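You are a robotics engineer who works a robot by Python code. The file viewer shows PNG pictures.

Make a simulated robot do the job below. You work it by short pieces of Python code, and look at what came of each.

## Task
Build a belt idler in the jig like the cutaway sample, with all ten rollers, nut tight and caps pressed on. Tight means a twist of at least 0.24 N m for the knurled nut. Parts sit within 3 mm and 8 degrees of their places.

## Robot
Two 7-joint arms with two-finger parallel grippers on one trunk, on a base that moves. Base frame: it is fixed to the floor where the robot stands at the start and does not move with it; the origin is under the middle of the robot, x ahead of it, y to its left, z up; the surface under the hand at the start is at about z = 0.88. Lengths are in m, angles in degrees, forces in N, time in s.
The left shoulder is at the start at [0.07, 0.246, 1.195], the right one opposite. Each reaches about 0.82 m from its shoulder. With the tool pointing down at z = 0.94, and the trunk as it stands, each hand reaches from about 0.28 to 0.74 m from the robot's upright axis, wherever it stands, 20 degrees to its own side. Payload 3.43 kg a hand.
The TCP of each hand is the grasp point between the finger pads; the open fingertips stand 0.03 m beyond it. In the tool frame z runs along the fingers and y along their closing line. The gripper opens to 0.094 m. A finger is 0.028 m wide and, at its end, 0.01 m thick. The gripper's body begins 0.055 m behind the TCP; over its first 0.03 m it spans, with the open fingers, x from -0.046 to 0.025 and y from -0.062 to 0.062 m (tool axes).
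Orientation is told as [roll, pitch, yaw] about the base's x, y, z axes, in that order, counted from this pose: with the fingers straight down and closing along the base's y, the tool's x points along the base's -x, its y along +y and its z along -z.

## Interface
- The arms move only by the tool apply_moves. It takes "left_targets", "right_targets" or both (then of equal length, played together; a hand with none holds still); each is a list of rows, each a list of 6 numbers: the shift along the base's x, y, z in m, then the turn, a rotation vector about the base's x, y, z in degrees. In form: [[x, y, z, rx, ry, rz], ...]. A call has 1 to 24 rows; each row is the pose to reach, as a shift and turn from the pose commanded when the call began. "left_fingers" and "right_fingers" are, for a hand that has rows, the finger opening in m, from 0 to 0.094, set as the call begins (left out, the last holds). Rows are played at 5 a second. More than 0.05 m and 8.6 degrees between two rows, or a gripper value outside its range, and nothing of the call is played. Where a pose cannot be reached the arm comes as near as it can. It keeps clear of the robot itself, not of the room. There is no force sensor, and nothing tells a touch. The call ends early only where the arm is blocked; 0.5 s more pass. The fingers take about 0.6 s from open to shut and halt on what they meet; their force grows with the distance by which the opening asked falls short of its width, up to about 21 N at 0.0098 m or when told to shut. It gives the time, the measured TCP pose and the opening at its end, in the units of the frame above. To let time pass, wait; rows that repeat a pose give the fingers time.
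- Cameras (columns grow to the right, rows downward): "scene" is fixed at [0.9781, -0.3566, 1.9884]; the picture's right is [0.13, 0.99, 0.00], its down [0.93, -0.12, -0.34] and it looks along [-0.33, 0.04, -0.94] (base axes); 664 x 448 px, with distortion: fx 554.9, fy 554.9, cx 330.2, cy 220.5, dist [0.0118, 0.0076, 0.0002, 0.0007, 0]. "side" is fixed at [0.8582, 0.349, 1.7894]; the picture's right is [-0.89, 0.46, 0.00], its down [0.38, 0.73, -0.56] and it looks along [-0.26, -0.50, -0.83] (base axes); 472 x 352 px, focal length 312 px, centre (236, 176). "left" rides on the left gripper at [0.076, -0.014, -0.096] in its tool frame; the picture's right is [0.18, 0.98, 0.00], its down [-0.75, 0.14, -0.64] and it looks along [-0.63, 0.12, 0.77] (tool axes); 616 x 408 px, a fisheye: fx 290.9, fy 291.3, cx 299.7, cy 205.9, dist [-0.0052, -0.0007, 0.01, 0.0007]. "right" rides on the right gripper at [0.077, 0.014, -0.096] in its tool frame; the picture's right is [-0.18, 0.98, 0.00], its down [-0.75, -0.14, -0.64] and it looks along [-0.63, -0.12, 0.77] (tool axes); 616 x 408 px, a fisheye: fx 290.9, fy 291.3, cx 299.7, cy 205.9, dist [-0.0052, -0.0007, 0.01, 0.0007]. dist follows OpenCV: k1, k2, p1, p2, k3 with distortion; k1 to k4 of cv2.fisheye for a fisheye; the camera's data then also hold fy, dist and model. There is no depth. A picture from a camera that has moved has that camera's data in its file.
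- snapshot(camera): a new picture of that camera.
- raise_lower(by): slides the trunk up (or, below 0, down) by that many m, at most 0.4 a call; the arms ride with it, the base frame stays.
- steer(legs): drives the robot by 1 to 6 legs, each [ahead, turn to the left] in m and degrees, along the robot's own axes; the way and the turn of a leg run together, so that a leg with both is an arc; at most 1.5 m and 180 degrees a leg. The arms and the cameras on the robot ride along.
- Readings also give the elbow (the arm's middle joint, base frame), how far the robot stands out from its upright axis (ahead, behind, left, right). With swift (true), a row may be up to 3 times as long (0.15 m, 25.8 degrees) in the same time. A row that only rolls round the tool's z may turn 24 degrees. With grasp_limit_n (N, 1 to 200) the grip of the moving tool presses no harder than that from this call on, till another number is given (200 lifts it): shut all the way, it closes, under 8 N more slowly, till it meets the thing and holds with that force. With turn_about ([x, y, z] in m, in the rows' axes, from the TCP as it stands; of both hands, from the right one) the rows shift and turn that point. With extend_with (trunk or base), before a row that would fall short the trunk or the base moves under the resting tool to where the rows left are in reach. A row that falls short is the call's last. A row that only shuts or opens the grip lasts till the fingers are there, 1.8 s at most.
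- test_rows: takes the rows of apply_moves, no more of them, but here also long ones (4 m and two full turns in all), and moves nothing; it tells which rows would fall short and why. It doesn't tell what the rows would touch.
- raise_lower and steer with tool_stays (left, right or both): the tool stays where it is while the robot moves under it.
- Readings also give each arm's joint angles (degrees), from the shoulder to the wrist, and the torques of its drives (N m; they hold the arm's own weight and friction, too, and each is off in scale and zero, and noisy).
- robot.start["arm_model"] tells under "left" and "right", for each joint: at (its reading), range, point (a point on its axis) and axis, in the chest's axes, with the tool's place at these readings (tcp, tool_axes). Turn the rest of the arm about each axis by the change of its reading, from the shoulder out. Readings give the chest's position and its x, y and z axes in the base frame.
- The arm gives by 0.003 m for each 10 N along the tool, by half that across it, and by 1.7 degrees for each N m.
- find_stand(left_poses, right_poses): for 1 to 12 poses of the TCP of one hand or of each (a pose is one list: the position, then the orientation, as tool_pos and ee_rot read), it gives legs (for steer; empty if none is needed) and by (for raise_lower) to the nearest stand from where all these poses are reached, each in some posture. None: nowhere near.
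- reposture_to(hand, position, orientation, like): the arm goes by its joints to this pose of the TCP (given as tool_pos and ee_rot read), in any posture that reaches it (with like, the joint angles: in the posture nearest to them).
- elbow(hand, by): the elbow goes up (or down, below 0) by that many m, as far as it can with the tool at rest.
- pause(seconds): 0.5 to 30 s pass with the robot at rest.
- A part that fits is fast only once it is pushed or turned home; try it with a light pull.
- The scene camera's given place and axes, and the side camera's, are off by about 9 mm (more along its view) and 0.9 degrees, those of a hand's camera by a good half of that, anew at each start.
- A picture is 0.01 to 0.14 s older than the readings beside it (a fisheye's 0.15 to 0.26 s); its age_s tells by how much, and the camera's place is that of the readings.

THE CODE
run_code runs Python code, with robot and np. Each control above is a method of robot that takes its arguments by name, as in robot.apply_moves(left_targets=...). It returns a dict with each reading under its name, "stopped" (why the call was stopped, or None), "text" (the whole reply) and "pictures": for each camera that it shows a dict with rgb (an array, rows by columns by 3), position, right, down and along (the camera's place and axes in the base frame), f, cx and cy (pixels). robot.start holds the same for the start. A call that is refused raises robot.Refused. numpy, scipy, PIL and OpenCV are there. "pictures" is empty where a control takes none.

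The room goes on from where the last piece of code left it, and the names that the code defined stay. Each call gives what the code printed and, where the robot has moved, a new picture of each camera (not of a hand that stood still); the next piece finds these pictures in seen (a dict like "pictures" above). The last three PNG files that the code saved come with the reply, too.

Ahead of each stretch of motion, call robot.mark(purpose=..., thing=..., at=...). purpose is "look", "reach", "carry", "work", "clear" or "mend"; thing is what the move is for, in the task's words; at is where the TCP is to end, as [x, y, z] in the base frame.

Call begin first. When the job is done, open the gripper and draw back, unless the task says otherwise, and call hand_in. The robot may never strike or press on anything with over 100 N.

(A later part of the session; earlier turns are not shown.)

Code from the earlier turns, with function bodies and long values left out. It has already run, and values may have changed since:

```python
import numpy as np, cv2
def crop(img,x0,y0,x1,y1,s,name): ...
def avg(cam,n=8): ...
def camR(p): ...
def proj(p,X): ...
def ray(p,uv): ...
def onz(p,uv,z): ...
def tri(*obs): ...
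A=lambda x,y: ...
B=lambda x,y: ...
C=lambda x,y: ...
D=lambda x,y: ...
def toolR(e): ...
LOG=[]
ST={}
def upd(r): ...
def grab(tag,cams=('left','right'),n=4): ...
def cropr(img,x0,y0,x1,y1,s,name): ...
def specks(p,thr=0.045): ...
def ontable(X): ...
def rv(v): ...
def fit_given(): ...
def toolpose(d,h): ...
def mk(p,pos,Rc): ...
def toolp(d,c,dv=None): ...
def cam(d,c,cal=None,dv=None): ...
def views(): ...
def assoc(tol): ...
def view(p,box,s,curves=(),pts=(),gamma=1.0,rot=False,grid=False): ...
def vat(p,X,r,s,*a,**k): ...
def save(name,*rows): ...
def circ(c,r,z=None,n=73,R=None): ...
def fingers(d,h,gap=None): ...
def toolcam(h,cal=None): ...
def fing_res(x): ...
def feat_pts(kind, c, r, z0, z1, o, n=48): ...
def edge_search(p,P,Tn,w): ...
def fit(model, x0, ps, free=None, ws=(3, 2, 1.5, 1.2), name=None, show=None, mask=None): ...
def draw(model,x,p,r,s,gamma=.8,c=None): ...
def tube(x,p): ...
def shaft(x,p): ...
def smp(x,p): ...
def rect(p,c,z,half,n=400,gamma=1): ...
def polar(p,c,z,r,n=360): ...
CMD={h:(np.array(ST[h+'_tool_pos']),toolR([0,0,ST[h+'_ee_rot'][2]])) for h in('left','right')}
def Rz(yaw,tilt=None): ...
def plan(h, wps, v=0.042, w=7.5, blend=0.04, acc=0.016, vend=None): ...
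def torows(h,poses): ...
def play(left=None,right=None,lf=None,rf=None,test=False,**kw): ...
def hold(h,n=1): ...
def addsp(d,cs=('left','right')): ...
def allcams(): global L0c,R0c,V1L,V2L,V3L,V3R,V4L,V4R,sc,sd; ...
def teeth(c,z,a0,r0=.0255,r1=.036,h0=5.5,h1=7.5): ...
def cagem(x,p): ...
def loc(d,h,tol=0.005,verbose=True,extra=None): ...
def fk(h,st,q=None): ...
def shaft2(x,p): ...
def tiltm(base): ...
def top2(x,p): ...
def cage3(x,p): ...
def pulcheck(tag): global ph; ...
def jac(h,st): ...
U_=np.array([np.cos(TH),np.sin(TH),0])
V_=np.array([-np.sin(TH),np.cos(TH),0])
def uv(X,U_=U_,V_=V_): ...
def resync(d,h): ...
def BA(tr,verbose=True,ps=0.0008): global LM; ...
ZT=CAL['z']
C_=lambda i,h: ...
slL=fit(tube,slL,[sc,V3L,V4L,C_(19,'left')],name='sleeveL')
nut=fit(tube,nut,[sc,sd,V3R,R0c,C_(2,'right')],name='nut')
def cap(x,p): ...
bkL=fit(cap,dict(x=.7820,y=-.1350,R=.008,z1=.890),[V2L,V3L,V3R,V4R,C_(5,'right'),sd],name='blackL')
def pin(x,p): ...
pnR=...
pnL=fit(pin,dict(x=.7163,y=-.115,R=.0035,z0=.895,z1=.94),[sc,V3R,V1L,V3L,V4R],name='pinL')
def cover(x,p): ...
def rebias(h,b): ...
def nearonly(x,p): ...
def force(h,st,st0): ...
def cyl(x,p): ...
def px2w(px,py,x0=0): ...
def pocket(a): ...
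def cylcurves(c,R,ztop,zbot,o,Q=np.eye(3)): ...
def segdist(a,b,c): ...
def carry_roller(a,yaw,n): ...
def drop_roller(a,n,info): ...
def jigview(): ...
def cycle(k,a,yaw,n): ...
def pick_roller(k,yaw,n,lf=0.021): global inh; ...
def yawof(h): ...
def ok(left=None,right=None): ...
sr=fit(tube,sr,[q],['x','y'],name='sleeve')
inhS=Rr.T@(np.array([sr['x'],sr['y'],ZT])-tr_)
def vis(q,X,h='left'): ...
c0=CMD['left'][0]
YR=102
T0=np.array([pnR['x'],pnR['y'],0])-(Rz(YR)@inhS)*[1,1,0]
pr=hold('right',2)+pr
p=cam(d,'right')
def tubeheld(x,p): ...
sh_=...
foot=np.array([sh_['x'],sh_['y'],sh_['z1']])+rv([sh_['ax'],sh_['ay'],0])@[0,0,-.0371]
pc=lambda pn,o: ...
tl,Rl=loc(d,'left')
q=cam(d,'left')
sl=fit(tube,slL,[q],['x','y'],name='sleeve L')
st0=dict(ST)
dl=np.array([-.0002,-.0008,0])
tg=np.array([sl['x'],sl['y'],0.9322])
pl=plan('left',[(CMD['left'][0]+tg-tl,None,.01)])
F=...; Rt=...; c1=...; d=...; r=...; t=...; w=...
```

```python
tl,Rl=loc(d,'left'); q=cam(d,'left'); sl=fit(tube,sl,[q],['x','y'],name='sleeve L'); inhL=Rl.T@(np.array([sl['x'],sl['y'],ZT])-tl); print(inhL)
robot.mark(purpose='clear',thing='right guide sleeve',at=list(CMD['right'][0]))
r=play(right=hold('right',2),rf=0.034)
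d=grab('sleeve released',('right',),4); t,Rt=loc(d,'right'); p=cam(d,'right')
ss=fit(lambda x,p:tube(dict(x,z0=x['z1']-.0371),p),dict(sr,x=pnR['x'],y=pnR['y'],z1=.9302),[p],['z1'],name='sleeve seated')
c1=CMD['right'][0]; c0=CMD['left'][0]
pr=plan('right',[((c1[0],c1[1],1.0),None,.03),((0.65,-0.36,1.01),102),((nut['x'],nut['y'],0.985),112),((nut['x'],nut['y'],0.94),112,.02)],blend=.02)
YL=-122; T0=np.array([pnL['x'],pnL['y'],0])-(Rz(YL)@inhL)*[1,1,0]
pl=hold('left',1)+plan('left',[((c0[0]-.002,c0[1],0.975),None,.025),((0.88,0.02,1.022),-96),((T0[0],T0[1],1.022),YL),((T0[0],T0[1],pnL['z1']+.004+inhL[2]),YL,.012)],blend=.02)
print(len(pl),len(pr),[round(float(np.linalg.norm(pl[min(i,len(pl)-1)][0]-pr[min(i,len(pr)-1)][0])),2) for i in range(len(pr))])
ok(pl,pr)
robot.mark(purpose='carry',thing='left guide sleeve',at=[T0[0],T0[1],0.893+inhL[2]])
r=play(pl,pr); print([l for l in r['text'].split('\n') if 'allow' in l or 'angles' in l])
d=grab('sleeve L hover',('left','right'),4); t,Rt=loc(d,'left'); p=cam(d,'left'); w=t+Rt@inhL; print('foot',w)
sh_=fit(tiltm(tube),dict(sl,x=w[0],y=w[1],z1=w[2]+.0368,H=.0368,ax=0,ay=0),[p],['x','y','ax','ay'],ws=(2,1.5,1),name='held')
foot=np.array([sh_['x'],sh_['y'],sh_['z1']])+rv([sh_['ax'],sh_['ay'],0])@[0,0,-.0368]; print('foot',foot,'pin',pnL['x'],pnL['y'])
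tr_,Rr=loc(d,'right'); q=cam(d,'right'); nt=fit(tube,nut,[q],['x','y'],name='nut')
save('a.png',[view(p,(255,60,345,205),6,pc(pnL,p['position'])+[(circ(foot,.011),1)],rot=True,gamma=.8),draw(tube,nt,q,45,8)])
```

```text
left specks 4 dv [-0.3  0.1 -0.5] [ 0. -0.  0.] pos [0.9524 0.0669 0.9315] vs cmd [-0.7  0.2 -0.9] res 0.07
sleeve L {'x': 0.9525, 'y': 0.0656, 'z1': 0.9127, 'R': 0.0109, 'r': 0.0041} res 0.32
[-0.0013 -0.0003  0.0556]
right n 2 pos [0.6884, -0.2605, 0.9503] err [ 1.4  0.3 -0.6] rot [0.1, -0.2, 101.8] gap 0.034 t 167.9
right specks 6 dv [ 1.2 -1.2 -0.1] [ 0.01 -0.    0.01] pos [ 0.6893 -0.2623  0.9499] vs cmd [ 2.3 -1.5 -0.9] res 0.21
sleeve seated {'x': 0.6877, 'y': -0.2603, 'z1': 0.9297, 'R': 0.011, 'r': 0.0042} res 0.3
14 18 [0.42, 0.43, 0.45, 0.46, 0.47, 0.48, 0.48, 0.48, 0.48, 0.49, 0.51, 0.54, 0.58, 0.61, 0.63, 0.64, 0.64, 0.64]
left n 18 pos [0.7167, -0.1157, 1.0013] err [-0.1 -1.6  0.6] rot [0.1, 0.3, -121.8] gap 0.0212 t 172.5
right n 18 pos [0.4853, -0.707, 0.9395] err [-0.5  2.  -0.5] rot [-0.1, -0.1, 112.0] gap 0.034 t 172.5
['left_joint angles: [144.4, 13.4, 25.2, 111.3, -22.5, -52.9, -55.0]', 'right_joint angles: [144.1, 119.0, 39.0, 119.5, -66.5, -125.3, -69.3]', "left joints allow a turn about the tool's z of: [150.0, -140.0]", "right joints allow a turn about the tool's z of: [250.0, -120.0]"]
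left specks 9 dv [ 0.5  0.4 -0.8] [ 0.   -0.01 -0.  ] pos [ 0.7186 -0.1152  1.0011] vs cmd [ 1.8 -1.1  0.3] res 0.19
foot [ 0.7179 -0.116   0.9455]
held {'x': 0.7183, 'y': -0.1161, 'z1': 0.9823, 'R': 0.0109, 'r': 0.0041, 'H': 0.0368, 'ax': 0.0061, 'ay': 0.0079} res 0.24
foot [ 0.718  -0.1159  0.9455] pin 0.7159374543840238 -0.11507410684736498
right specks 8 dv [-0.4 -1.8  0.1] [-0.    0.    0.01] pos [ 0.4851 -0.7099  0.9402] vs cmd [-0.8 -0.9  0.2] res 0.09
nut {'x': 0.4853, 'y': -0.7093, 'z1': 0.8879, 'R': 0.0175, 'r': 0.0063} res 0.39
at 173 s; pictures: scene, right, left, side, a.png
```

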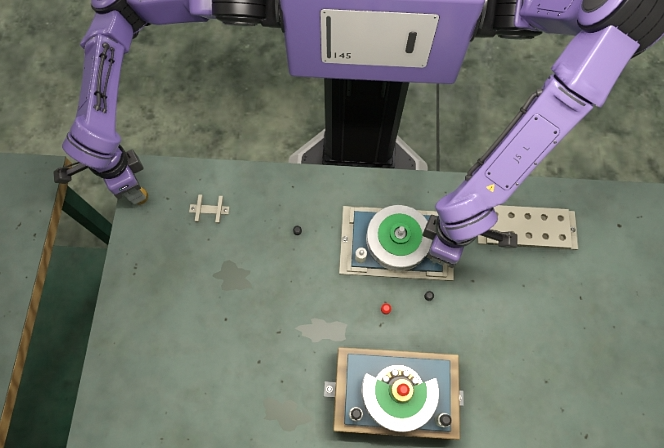

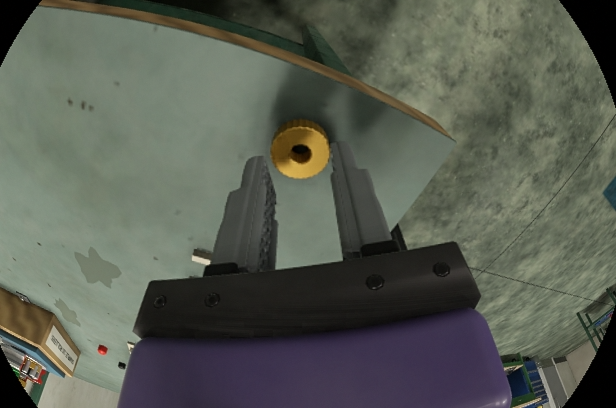

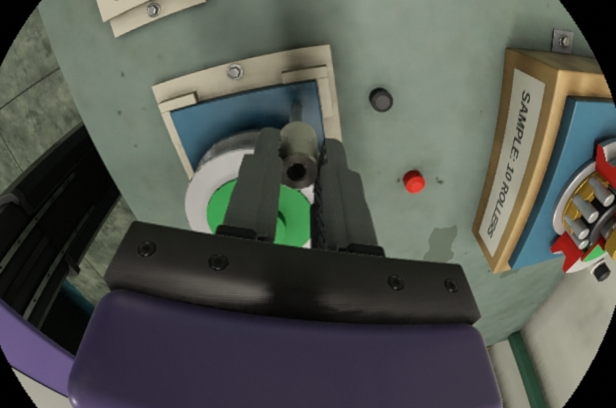

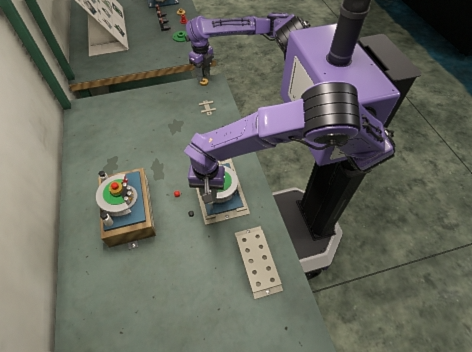

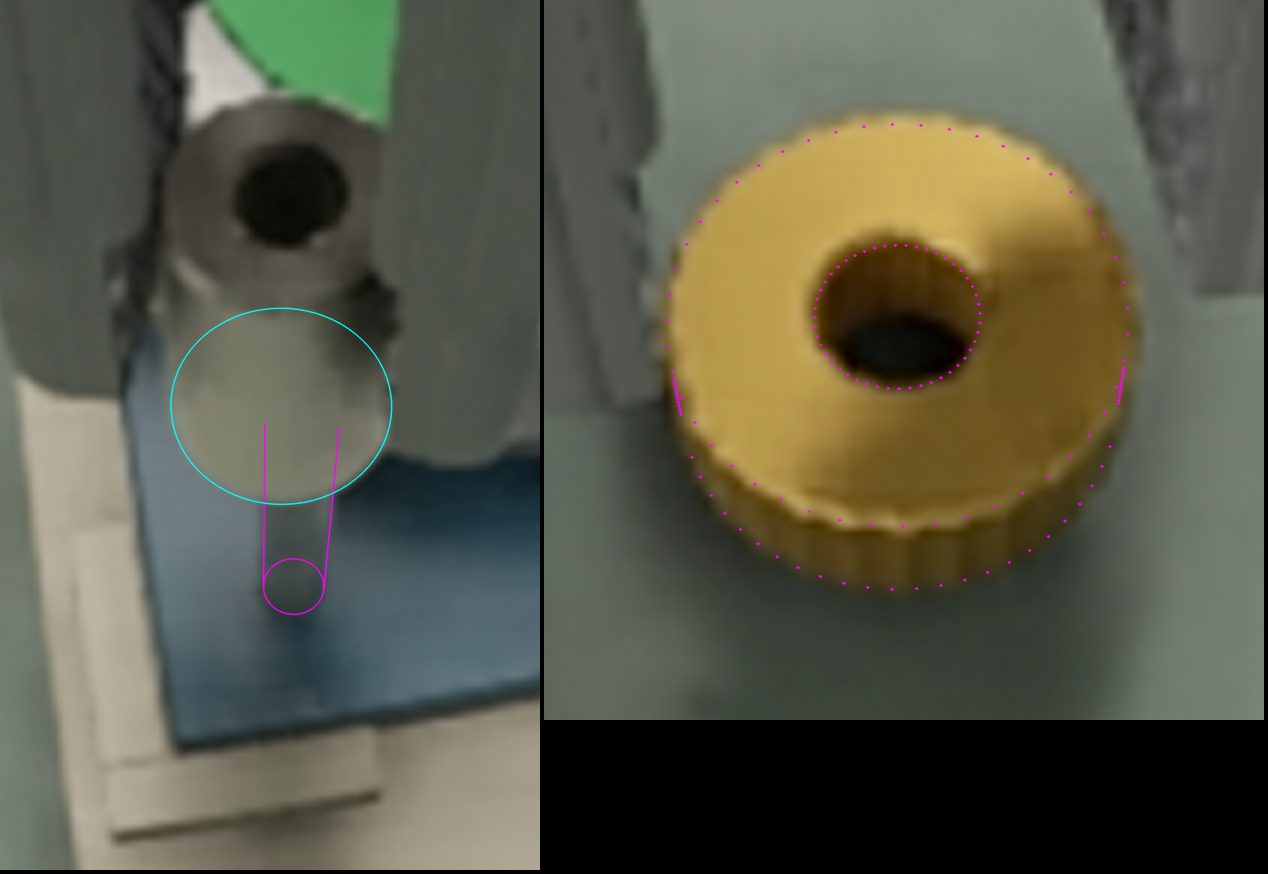

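```python
nt=fit(tube,dict(nut,R=.018,z1=.889),[q],['x','y','R','r','z1'],name='nut')
st0=dict(ST); c0=CMD['left'][0]; dl=np.array([-.0021,.0009,0])
tg=np.array([nt['x'],nt['y'],0.9113]); c1=CMD['right'][0]
pr=plan('right',[(c1+(tg-tr_)*[1,1,.3],None,.005),(c1+tg-tr_,None,.008)],acc=.008)
r=play(plan('left',[(c0+dl+[0,0,-.002],None,.002),(c0+dl+[0,0,-.011],None,.003)]),pr,rf=0.053)
F=force('left',ST,st0); d=grab('sleeve L started',('right','left'),3); t,Rt=loc(d,'left'); w=t+Rt@inhL; print('force',F,'foot',w)
tr_,Rr=loc(d,'right'); q=cam(d,'right'); nt=fit(tube,nt,[q],['x','y'],name='nut'); print('nut in tool',Rr.T@(np.array([nt['x'],nt['y'],ZT])-tr_))
i1=view(cam(d,'left'),(255,90,345,215),5,[(circ(w,.011),1)],rot=True,gamma=.8); save('a.png',i1)
if F[2]<6 and w[2]<0.9368:
    c0=CMD['left'][0]
    r=play(plan('left',[(c0+[0,0,0.8932-w[2]],None,.012)]))
    F=force('left',ST,st0); d=grab('sleeve L down',('left',),3); t,Rt=loc(d,'left'); w=t+Rt@inhL; print('force',F,'foot',w)
    save('a.png',[i1,view(cam(d,'left'),(235,90,365,235),5,[(circ(w,.011),1)],rot=True,gamma=.8),draw(tube,nt,q,50,5)])
```

```text
nut {'x': 0.4855, 'y': -0.7086, 'z1': 0.887, 'R': 0.0181, 'r': 0.0065} res 0.18
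left n 5 pos [0.715, -0.1135, 0.9888] err [ 0.3 -0.3 -0.9] rot [0.4, 0.1, -121.7] gap 0.0212 t 174.2
right n 5 pos [0.486, -0.708, 0.9103] err [-0.3 -0.3 -0.8] rot [-0.1, -0.1, 112.0] gap 0.053 t 174.2
left specks 9 dv [-0.2 -0.4 -0.2] [0.01 0.01 0.02] pos [ 0.7163 -0.1138  0.9892] vs cmd [ 1.6 -0.6 -0.6] res 0.13
force [ 2.3096 -1.7302  1.4462] foot [ 0.7158 -0.1149  0.9336]
right specks 3 dv [ 0.8 -1.2 -0.4] [-0.   -0.    0.01] pos [ 0.4867 -0.7101  0.9101] vs cmd [ 0.4 -2.3 -1. ] res 0.11
nut {'x': 0.4851, 'y': -0.7084, 'z1': 0.887, 'R': 0.0181, 'r': 0.0065} res 0.29
nut in tool [-0.0021  0.0009  0.0342]
left n 4 pos [0.7155, -0.1155, 0.9484] err [ 0.8 -2.3 -1. ] rot [0.3, 0.3, -121.7] gap 0.0212 t 175.6
left specks 9 dv [0.1 0.4 0.4] [-0.02 -0.03 -0.04] pos [ 0.7165 -0.1143  0.9496] vs cmd [ 1.8 -1.1  0.2] res 0.16
force [ 3.8786 -2.7435  0.4542] foot [ 0.716  -0.1152  0.894 ]
at 176 s; pictures: scene, right, left, side, a.png
```

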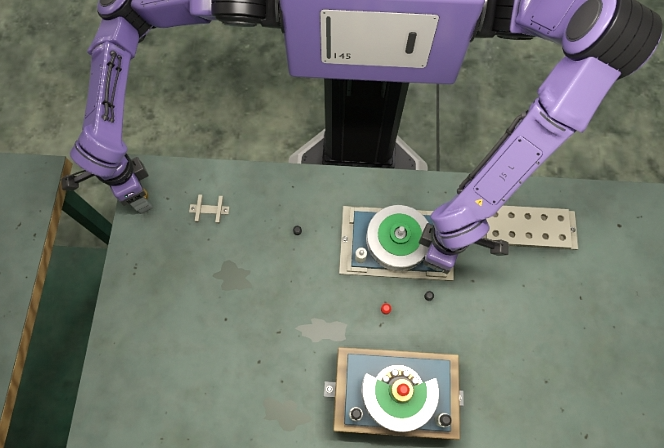

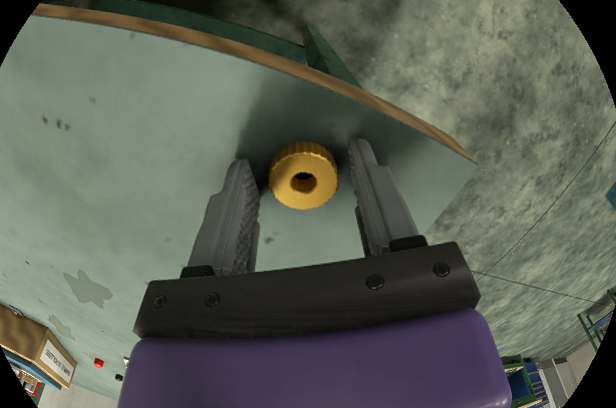

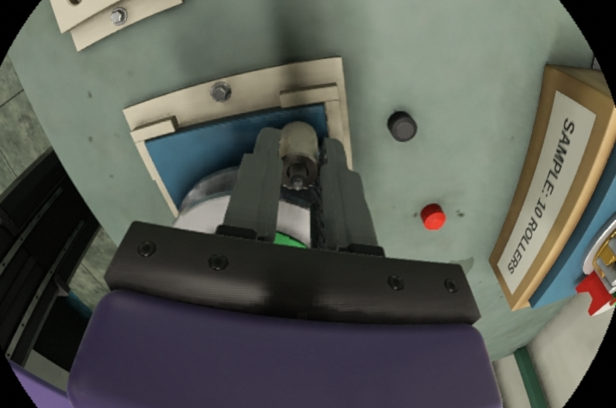

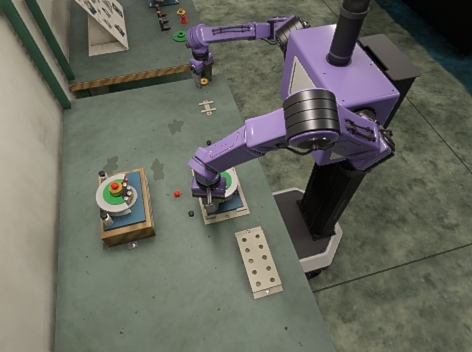

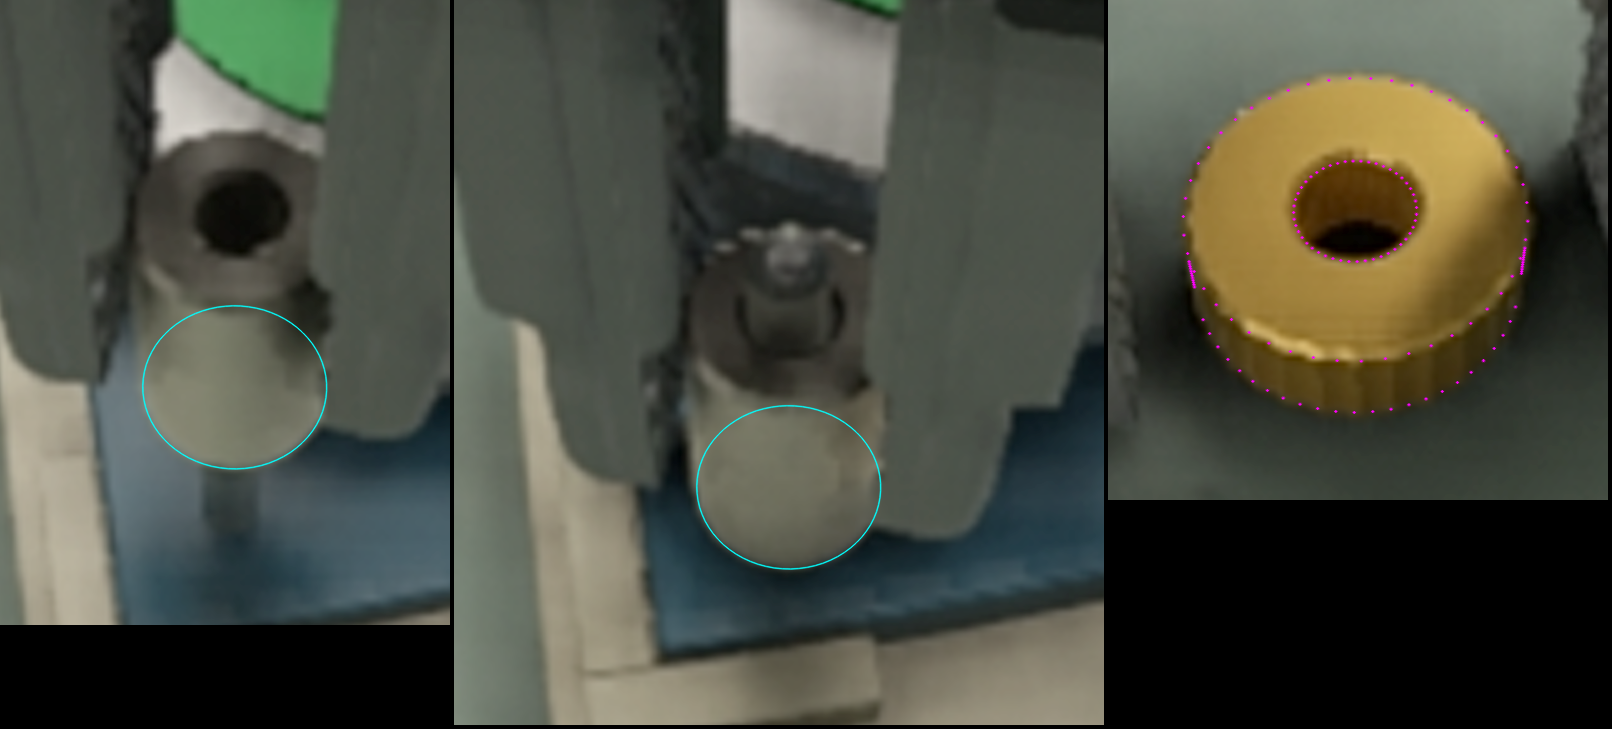

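```python
robot.mark(purpose='clear',thing='left guide sleeve',at=list(CMD['left'][0]))
c1=CMD['right'][0]; e=np.array([nt['x'],nt['y'],ZT+.0358])-tr_
r=play(hold('left',2),plan('right',[(c1+e,None)]),lf=0.034)
rebias('left',[.0012,-.0006,0])
c0=CMD['left'][0]
robot.mark(purpose='reach',thing='left black cap',at=[bkL['x'],bkL['y'],0.9118])
pl=plan('left',[((c0[0],c0[1],0.992),None,.025),((bkL['x'],bkL['y'],0.985),-115),((bkL['x'],bkL['y'],0.935),-115,.02)],blend=.02)
ok(pl); r=play(pl,hold('right'),rf=0.0)
d=grab('above cap L',('left','right','scene','side'),4); t,Rt=loc(d,'left'); p=cam(d,'left')
bl=fit(cap,bkL,[p],['x','y'],name='cap L'); print('cap in tool',Rt.T@(np.array([bl['x'],bl['y'],ZT])-t))
tr_,Rr=loc(d,'right'); q=cam(d,'right'); nt=fit(tube,nt,[q],['x','y'],name='nut'); inhN=Rr.T@(np.array([nt['x'],nt['y'],ZT])-tr_); print('nut in tool',inhN)
save('a.png',[draw(cap,bl,p,40,6),draw(tube,nt,q,50,5)])
save('b.png',view(p,(440,90,616,330),5,rot=True,gamma=.8))
```

```text
left n 2 pos [0.7147, -0.1137, 0.9485] err [-0.  -0.5 -0.9] rot [-0.2, 0.0, -121.7] gap 0.0338 t 176.3
right n 2 pos [0.4841, -0.7065, 0.9117] err [-0.6 -0.4 -1.1] rot [-0.1, -0.1, 112.0] gap 0.053 t 176.3
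left n 8 pos [0.7807, -0.1334, 0.9343] err [-0.3  1.3 -0.7] rot [0.1, 0.1, -114.8] gap 0.0338 t 178.4
right n 8 pos [0.4842, -0.7064, 0.9118] err [-0.5 -0.3 -1. ] rot [-0.1, -0.1, 112.0] gap 0.0352 t 178.4
left specks 7 dv [-0.7  0.1  2. ] [ 0.    0.01 -0.02] pos [ 0.7812 -0.1337  0.9363] vs cmd [0.2 1.  1.3] res 0.22
cap L {'x': 0.7807, 'y': -0.1352, 'R': 0.0088, 'z1': 0.8895} res 0.21
cap in tool [-0.0018  0.0001  0.0603]
right specks 4 dv [ 0.3 -0.9 -0.2] [-0.01  0.01  0.01] pos [ 0.4846 -0.7077  0.9119] vs cmd [-0.1 -1.7 -0.9] res 0.15
nut {'x': 0.4854, 'y': -0.7086, 'z1': 0.887, 'R': 0.0181, 'r': 0.0065} res 0.25
nut in tool [ 0.0011 -0.0004  0.0359]
at 178 s; pictures: scene, right, left, side, a.png, b.png
```

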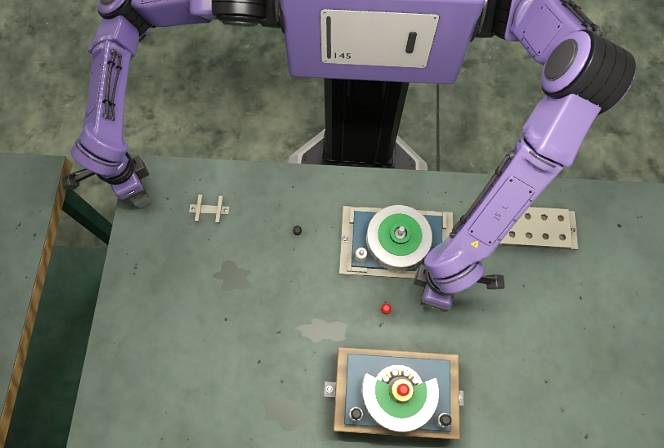

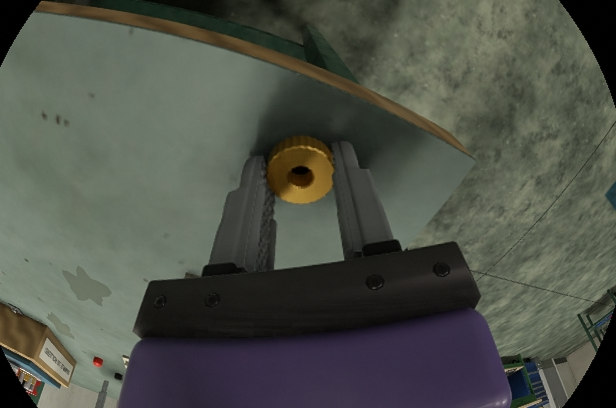

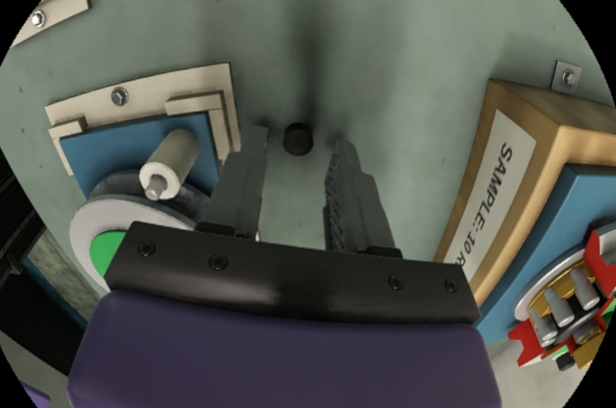

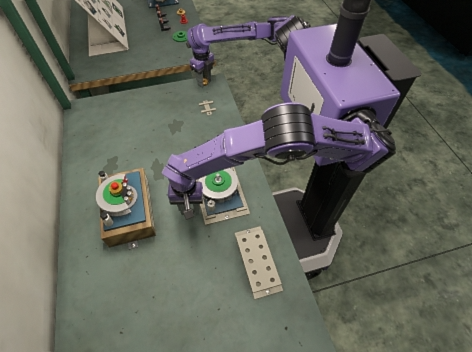

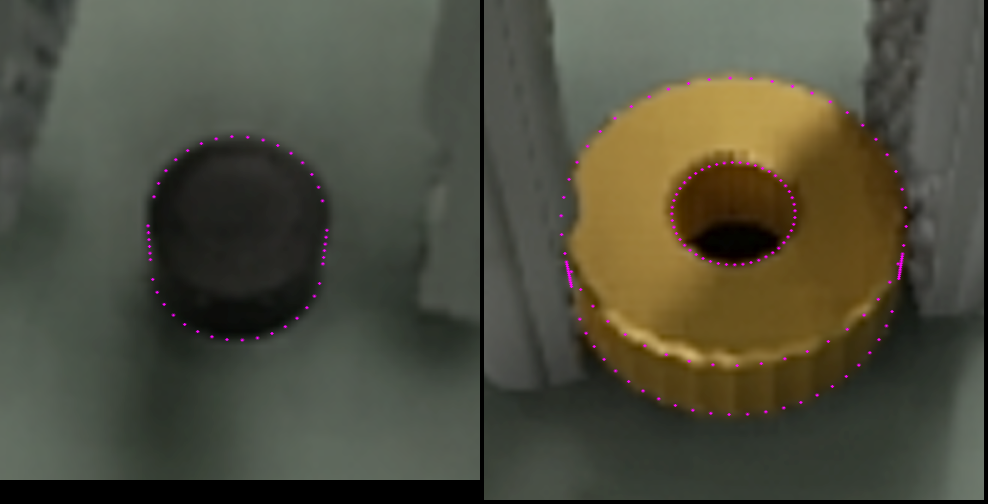

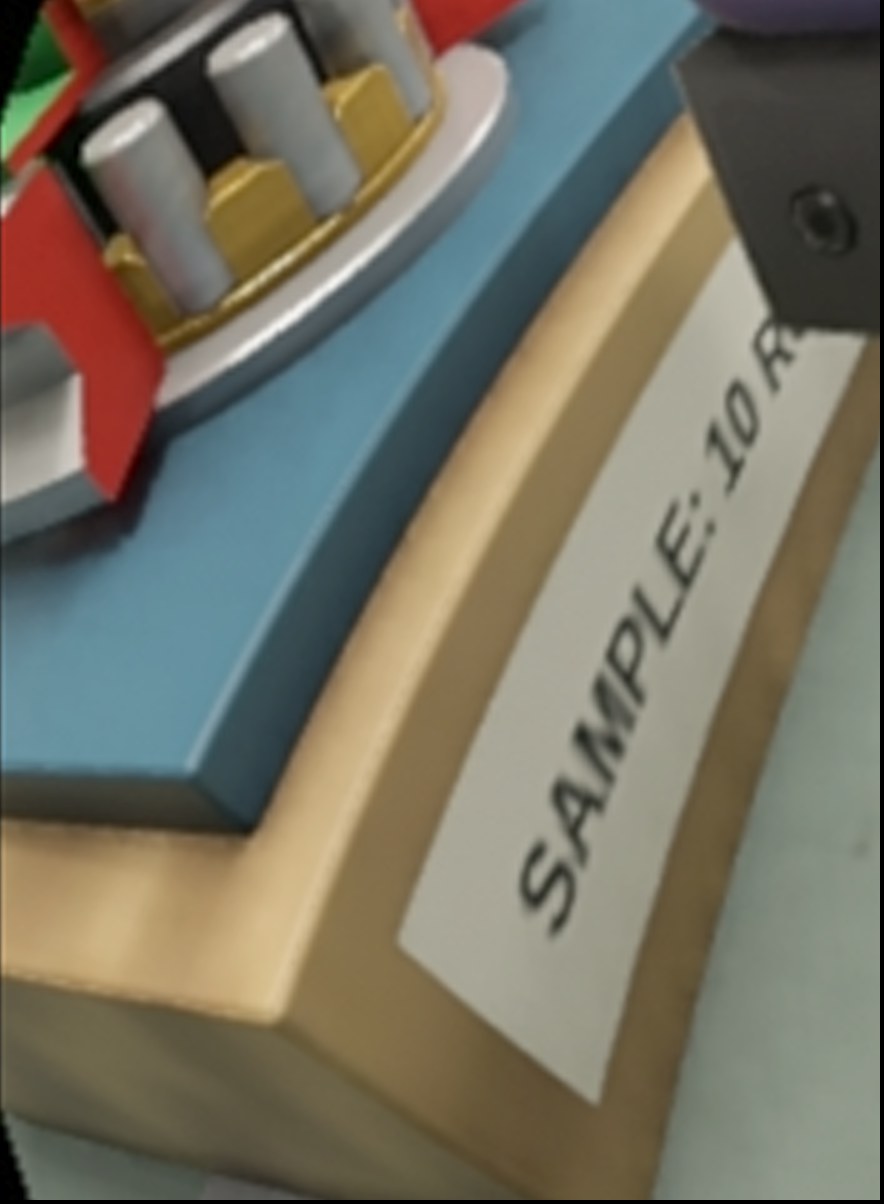

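```python
SC=np.array([0.9552,-0.2377])
sp={'R':SC+(U_*.0417-V_*.074)[:2],'L':SC+(U_*.0417+V_*.074)[:2],'C':SC}
def free(q,X):
    u=proj(q,X)[0]
    if not(15<u[0]<600 and 15<u[1]<395 and np.hypot(u[0]-303,u[1]-206)<312): return False
    return not(95<u[0]<520 and u[1]>215) and not(150<u[0]<440 and u[1]>115)
ims=[];SV={}
for k,c in sp.items():
    X=np.r_[c,1.005 if k!='C' else 1.026]
    vs=[cam(e,h) for e in LOG for h in('left','right') if h in e and 'dv' in e[h] and free(cam(e,h),X)]
    vs.sort(key=lambda q:np.linalg.norm(q['position']-X)); sel=[]
    for q in vs:
        if all(np.linalg.norm(q['position']-s_['position'])>0.05 for s_ in sel): sel.append(q)
    SV[k]=sel[:5]; ims.append([vat(q,X,26,5,rot=True,gamma=.8) for q in sel[:5]])
save('a.png',*[i for i in ims if i])
```

```text
at 178 s; pictures: a.png
```

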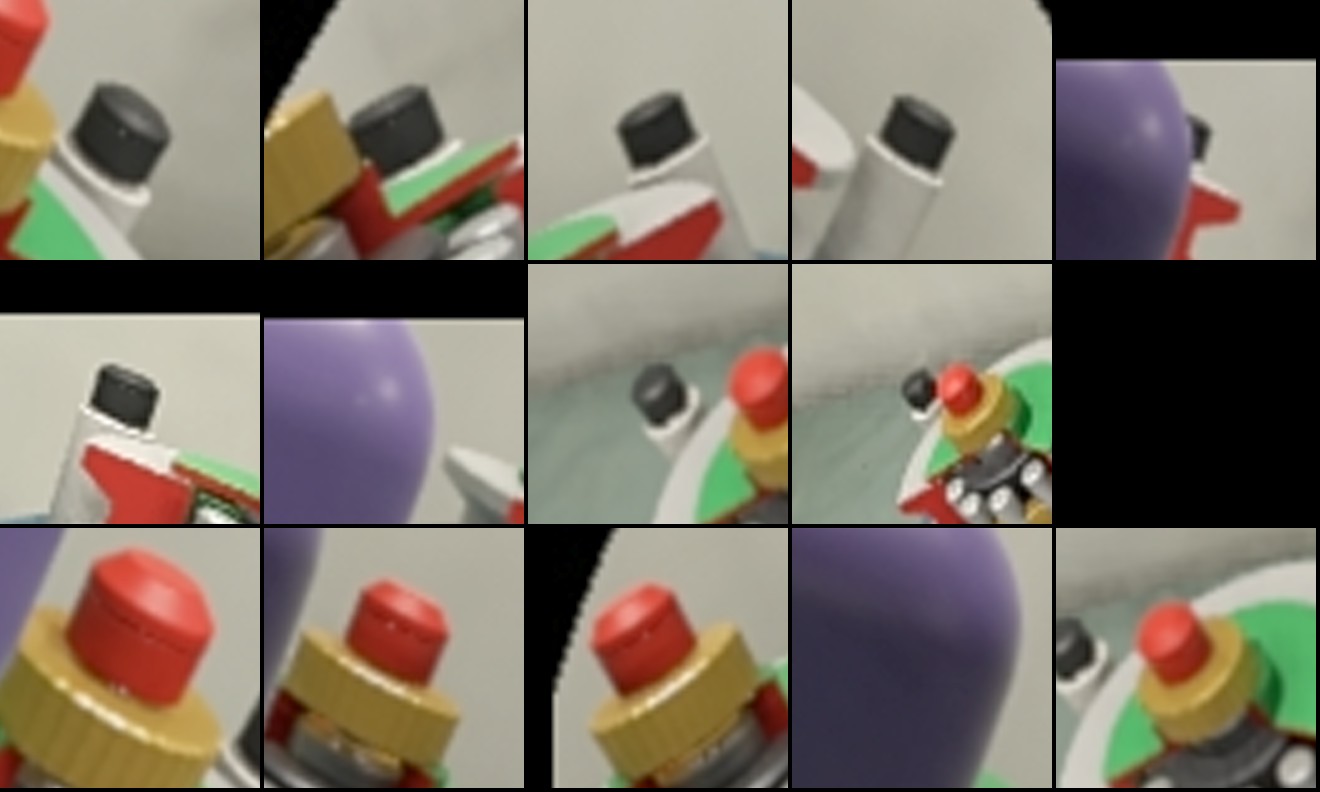

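```python
def stack(x,p):
    o=p['position'];c=(x['x'],x['y'])
    return [feat_pts('near',c,x['R'],x['z0'],0,o,32),feat_pts('side',c,x['R'],x['z0']+.002,x['z0']+x['Hc']-.001,o,24),feat_pts('far',c,x['Rt'],x['z1'],0,o,24),feat_pts('near',c,x['Rs'],x['zs'],0,o,32)]
a=fit(stack,dict(x=sp['R'][0],y=sp['R'][1],R=.0088,Hc=.0095,z0=.9985,z1=1.012,Rt=.0055,Rs=.011,zs=.9965),[SV['R'][i] for i in(0,2,3)],['x','y','z0','z1','zs'],name='black')
b=fit(stack,dict(x=SC[0],y=SC[1],R=.0097,Hc=.011,z0=1.0225,z1=1.038,Rt=.006,Rs=.018,zs=1.021),[SV['C'][i] for i in(0,1,2,4)],['x','y','z0','z1','zs'],name='red')
save('a.png',[draw(stack,a,SV['R'][i],24,7) for i in(0,2,3)],[draw(stack,b,SV['C'][i],28,6) for i in(0,1,2)])
c0=CMD['left'][0]; tg=np.array([bl['x'],bl['y'],0.9116])
r=play(left=plan('left',[(c0+tg-t+[0,0,.0008],None,.01)]))
r=play(left=hold('left'),lf=0.0)
d=grab('cap L gripped',('left',),4); t,Rt=loc(d,'left'); p=cam(d,'left')
bl=fit(cap,bl,[p],['x','y'],name='cap L'); inhB=Rt.T@(np.array([bl['x'],bl['y'],ZT])-t); print('cap in tool',inhB)
save('b.png',draw(cap,bl,p,35,8,gamma=.55))
```

```text
black {'x': 0.9826, 'y': -0.3185, 'R': 0.0088, 'Hc': 0.0095, 'z0': 0.9973, 'z1': 1.0106, 'Rt': 0.0055, 'Rs': 0.011, 'zs': 0.9979} res 0.2
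red {'x': 0.9555, 'y': -0.2374, 'R': 0.0097, 'Hc': 0.011, 'z0': 1.0236, 'z1': 1.0394, 'Rt': 0.006, 'Rs': 0.018, 'zs': 1.0219} res 0.28
left n 3 pos [0.7807, -0.136, 0.9113] err [0.3 0.2 0.2] rot [0.1, 0.0, -114.7] gap 0.0338 t 179.5
left n 1 pos [0.7807, -0.1361, 0.9111] err [ 0.3  0.1 -0. ] rot [0.1, 0.1, -114.7] gap 0.0171 t 180.1
left specks 3 dv [-0.8  0.3 -0.3] [-0.01 -0.03 -0.08] pos [ 0.7804 -0.1354  0.9109] vs cmd [-0.   0.8 -0.2] res 0.33
cap L {'x': 0.7809, 'y': -0.1354, 'R': 0.0088, 'z1': 0.8895} res 0.26
cap in tool [0.0001 0.0004 0.0349]
at 180 s; pictures: scene, left, side, a.png, b.png
```

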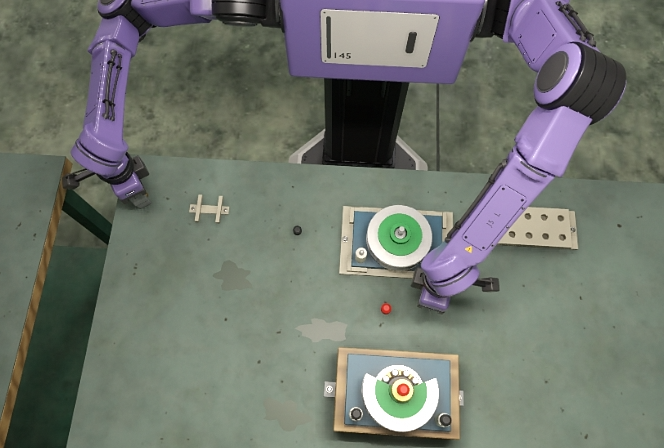

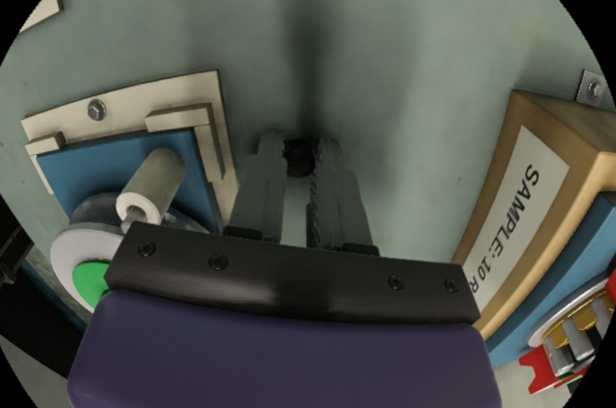

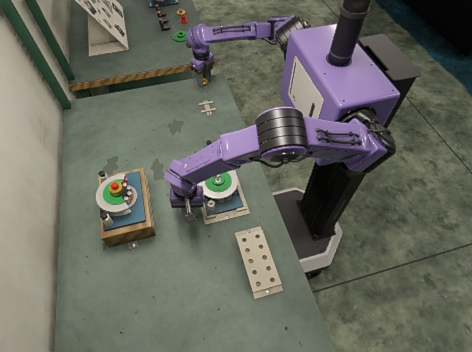

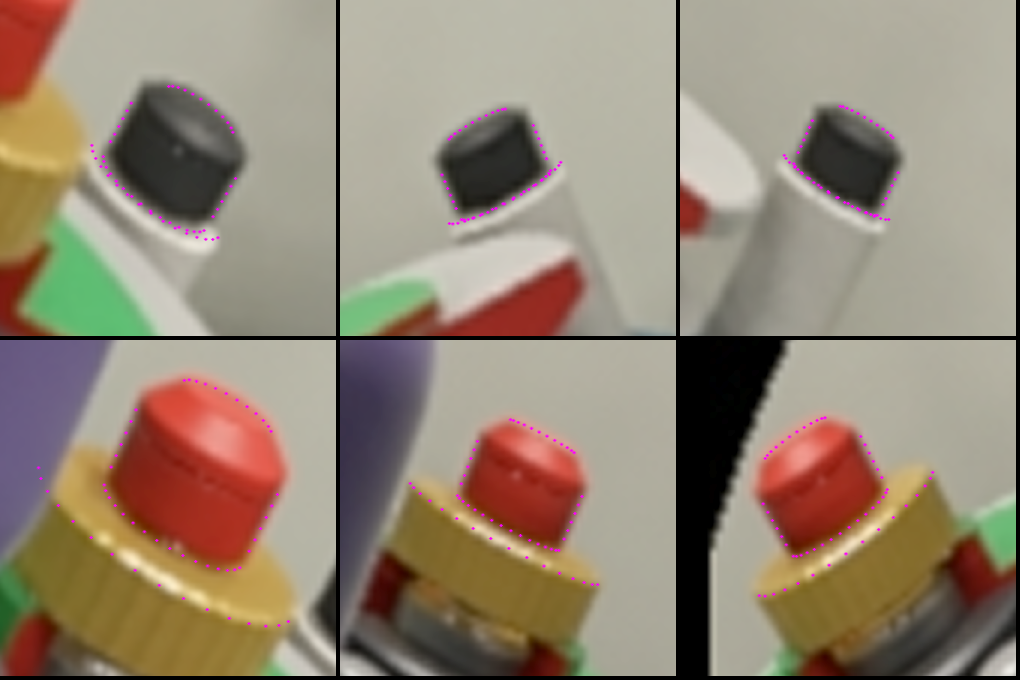

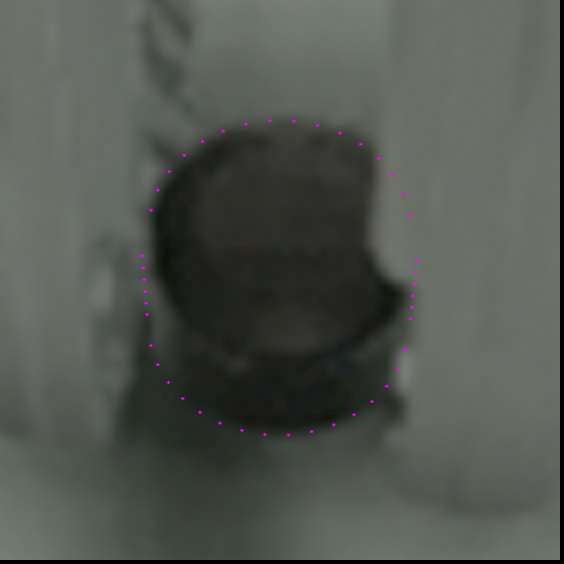

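```python
YL=-115; T0=np.array([pnL['x'],pnL['y'],0])-(Rz(YL)@inhB)*[1,1,0]; c0=CMD['left'][0]
robot.mark(purpose='carry',thing='left black cap',at=[T0[0],T0[1],0.9305+inhB[2]])
pl=plan('left',[((c0[0],c0[1],0.985),None,.03),((T0[0],T0[1],0.998),YL),((T0[0],T0[1],pnL['z1']+.0035+inhB[2]),YL,.008)],blend=.02)
print(np.array([q_[0] for q_ in pl]))
r=play(left=pl)
def capheld(x,p): return cap(dict(x,z1=x['z0']+x['H']),p)
def capcheck(h,inh,R,H,pos,tag,zt):
    d=grab(tag,(h,),4); d[h],_=avg(h,4); t,Rt=loc(d,h); p=cam(d,h); w=t+Rt@inh
    f_=fit(capheld,dict(x=w[0],y=w[1],z0=w[2],R=R,H=H),[p],['x','y'],ws=(2,1.5,1),name='held'); print('predicted',w,'target',pos)
    im=[vat(p,w,42,6,c,rot=True,gamma=.6) for c in([(circ([f_['x'],f_['y'],w[2]],R),1),(circ([*pos,zt[0]],zt[1]),0)],[])]
    return t,Rt,w,f_,im,p
t,Rt,w,f_,im,p=capcheck('left',inhB,.0088,.0135,(pnL['x'],pnL['y']),'cap L hover',(.930,.011)); save('a.png',im)
sv=fit(lambda x,p:[feat_pts((-70,70),(x['x'],x['y']),.011,.9295,0,p['position']),feat_pts('near',(x['x'],x['y']),.011,.893,0,p['position']),feat_pts('side',(x['x'],x['y']),.011,.896,.915,p['position'])],dict(x=pnL['x'],y=pnL['y']),[p],name='sleeve')
```

```text
[[ 0.7804 -0.1362  0.9268]
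 [ 0.7804 -0.1362  0.9535]
 [ 0.7774 -0.1352  0.9785]
 [ 0.7564 -0.1284  0.9898]
 [ 0.7343 -0.1211  0.9942]
 [ 0.7202 -0.1166  0.9966]
 [ 0.7161 -0.1152  0.9935]
 [ 0.7155 -0.115   0.9868]
 [ 0.7155 -0.115   0.9796]]
left n 9 pos [0.7126, -0.1151, 0.9791] err [-2.9 -0.1 -0.5] rot [0.1, 0.1, -114.8] gap 0.0172 t 182.6
left specks 9 dv [1.  0.5 0.8] [ 0.01 -0.01  0.01] pos [ 0.7153 -0.1139  0.9801] vs cmd [-0.2  1.1  0.5] res 0.14
held {'x': 0.7154, 'y': -0.114, 'z0': 0.9452, 'R': 0.0088, 'H': 0.0135} res 0.19
predicted [ 0.7158 -0.1139  0.9452] target (np.float64(0.7159374543840238), np.float64(-0.11507410684736498))
sleeve {'x': 0.716, 'y': -0.1151} res 0.15
at 183 s; pictures: scene, left, side, a.png
```

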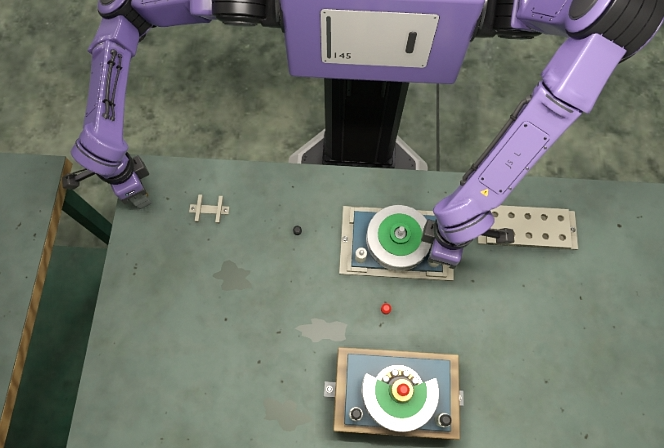

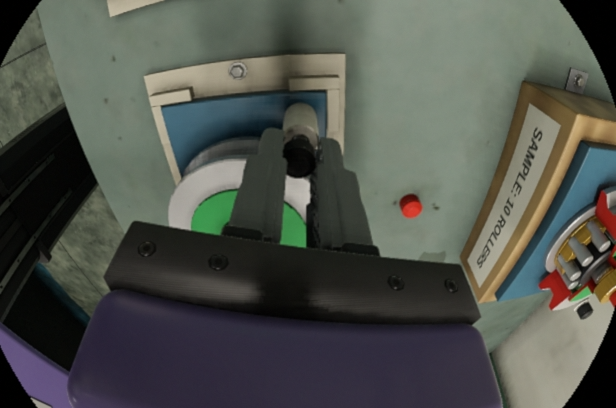

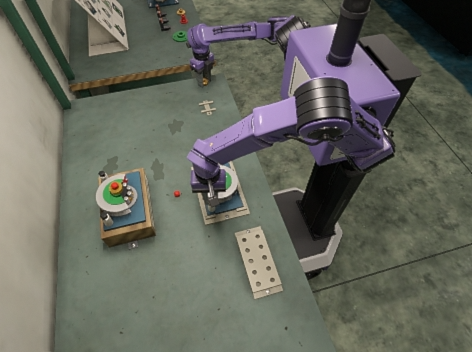

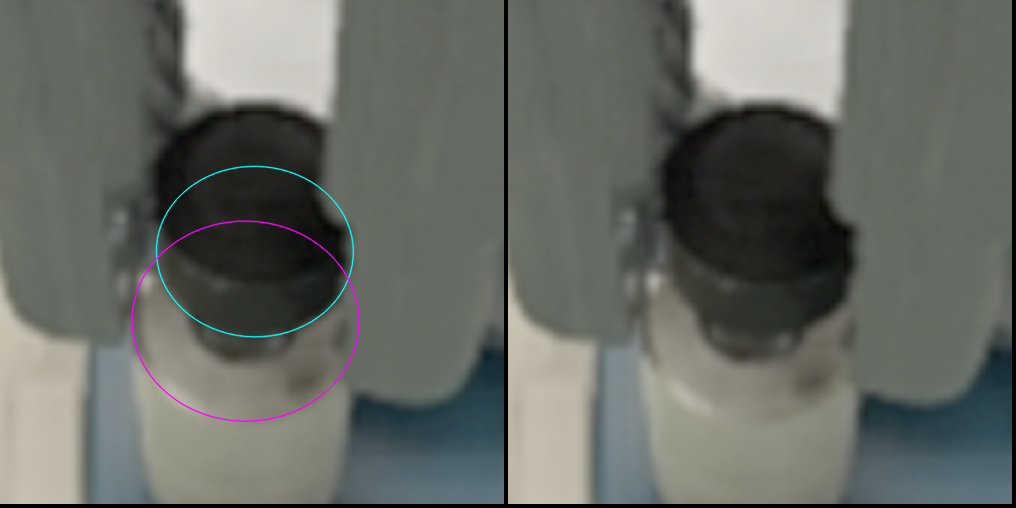

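```python
robot.mark(purpose='work',thing='left black cap',at=[T0[0],T0[1],0.9305+inhB[2]])
stB=dict(ST); c0=CMD['left'][0]; dl=np.array([.0004,-.0011,0])
r=play(left=plan('left',[(c0+dl+[0,0,-.002],None,.002),(c0+dl+[0,0,-.0155],None,.003)]))
print('force',force('left',ST,stB))
t,Rt,w,f_,im,p=capcheck('left',inhB,.0088,.0135,(pnL['x'],pnL['y']),'cap L pushed',(.930,.011)); save('a.png',im)
```

```text
left n 6 pos [0.7156, -0.1159, 0.9673] err [-0.3  0.2  3.2] rot [0.3, 0.3, -114.8] gap 0.0172 t 184.2
force [1.4678 0.5845 6.2113]
left specks 8 dv [-0.7  0.3 -0.6] [ 0.   -0.01 -0.02] pos [ 0.7156 -0.1153  0.9663] vs cmd [-0.3  0.9  2.2] res 0.24
held {'x': 0.7158, 'y': -0.1154, 'z0': 0.9314, 'R': 0.0088, 'H': 0.0135} res 0.21
predicted [ 0.7163 -0.1153  0.9314] target (np.float64(0.7159374543840238), np.float64(-0.11507410684736498))
at 184 s; pictures: scene, left, side, a.png
```

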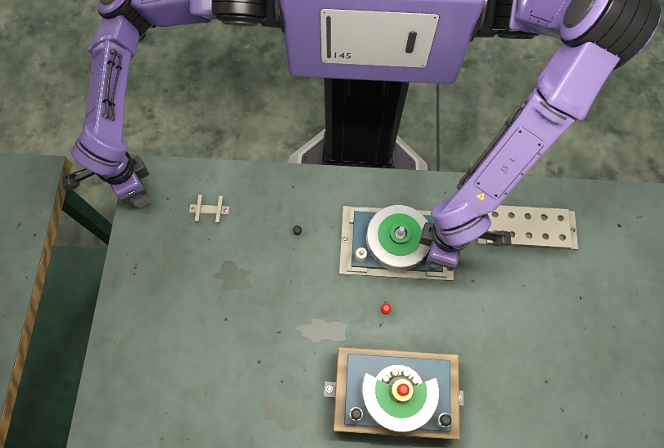

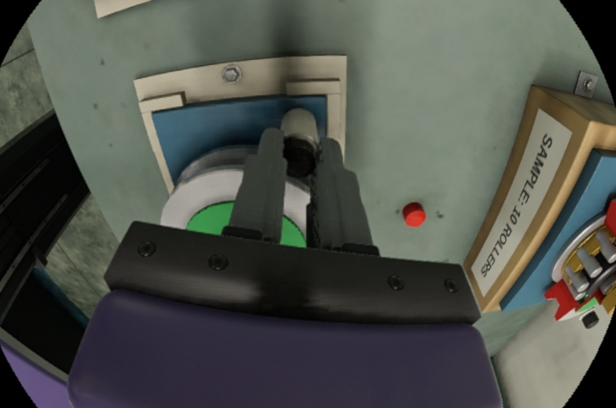

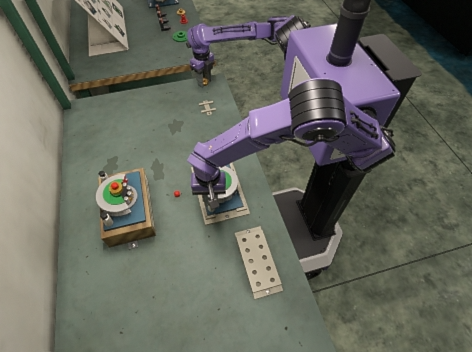

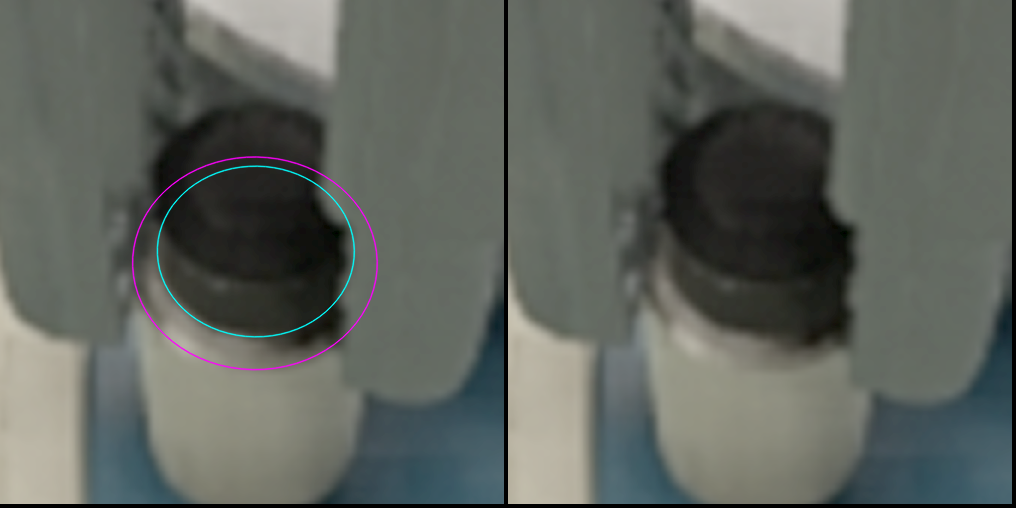

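```python
c0=CMD['left'][0]
r=play(left=plan('left',[(c0+[0,0,-.005],None,.002)]))
print('force',force('left',ST,stB))
t,Rt,w,f_,im,p=capcheck('left',inhB,.0088,.0135,(pnL['x'],pnL['y']),'cap L pressed',(.930,.011)); save('a.png',im)
```

```text
left n 3 pos [0.7156, -0.1159, 0.9673] err [-0.3  0.2  8.2] rot [0.5, 0.3, -114.8] gap 0.0172 t 185.0
force [ 3.0623  0.1977 15.8536]
left specks 9 dv [-0.7 -0.2 -0.3] [0.01 0.   0.  ] pos [ 0.7155 -0.1153  0.9662] vs cmd [-0.4  0.8  7.1] res 0.19
held {'x': 0.7157, 'y': -0.1154, 'z0': 0.9313, 'R': 0.0088, 'H': 0.0135} res 0.13
predicted [ 0.7162 -0.1153  0.9313] target (np.float64(0.7159374543840238), np.float64(-0.11507410684736498))
at 185 s; pictures: scene, side, a.png
```

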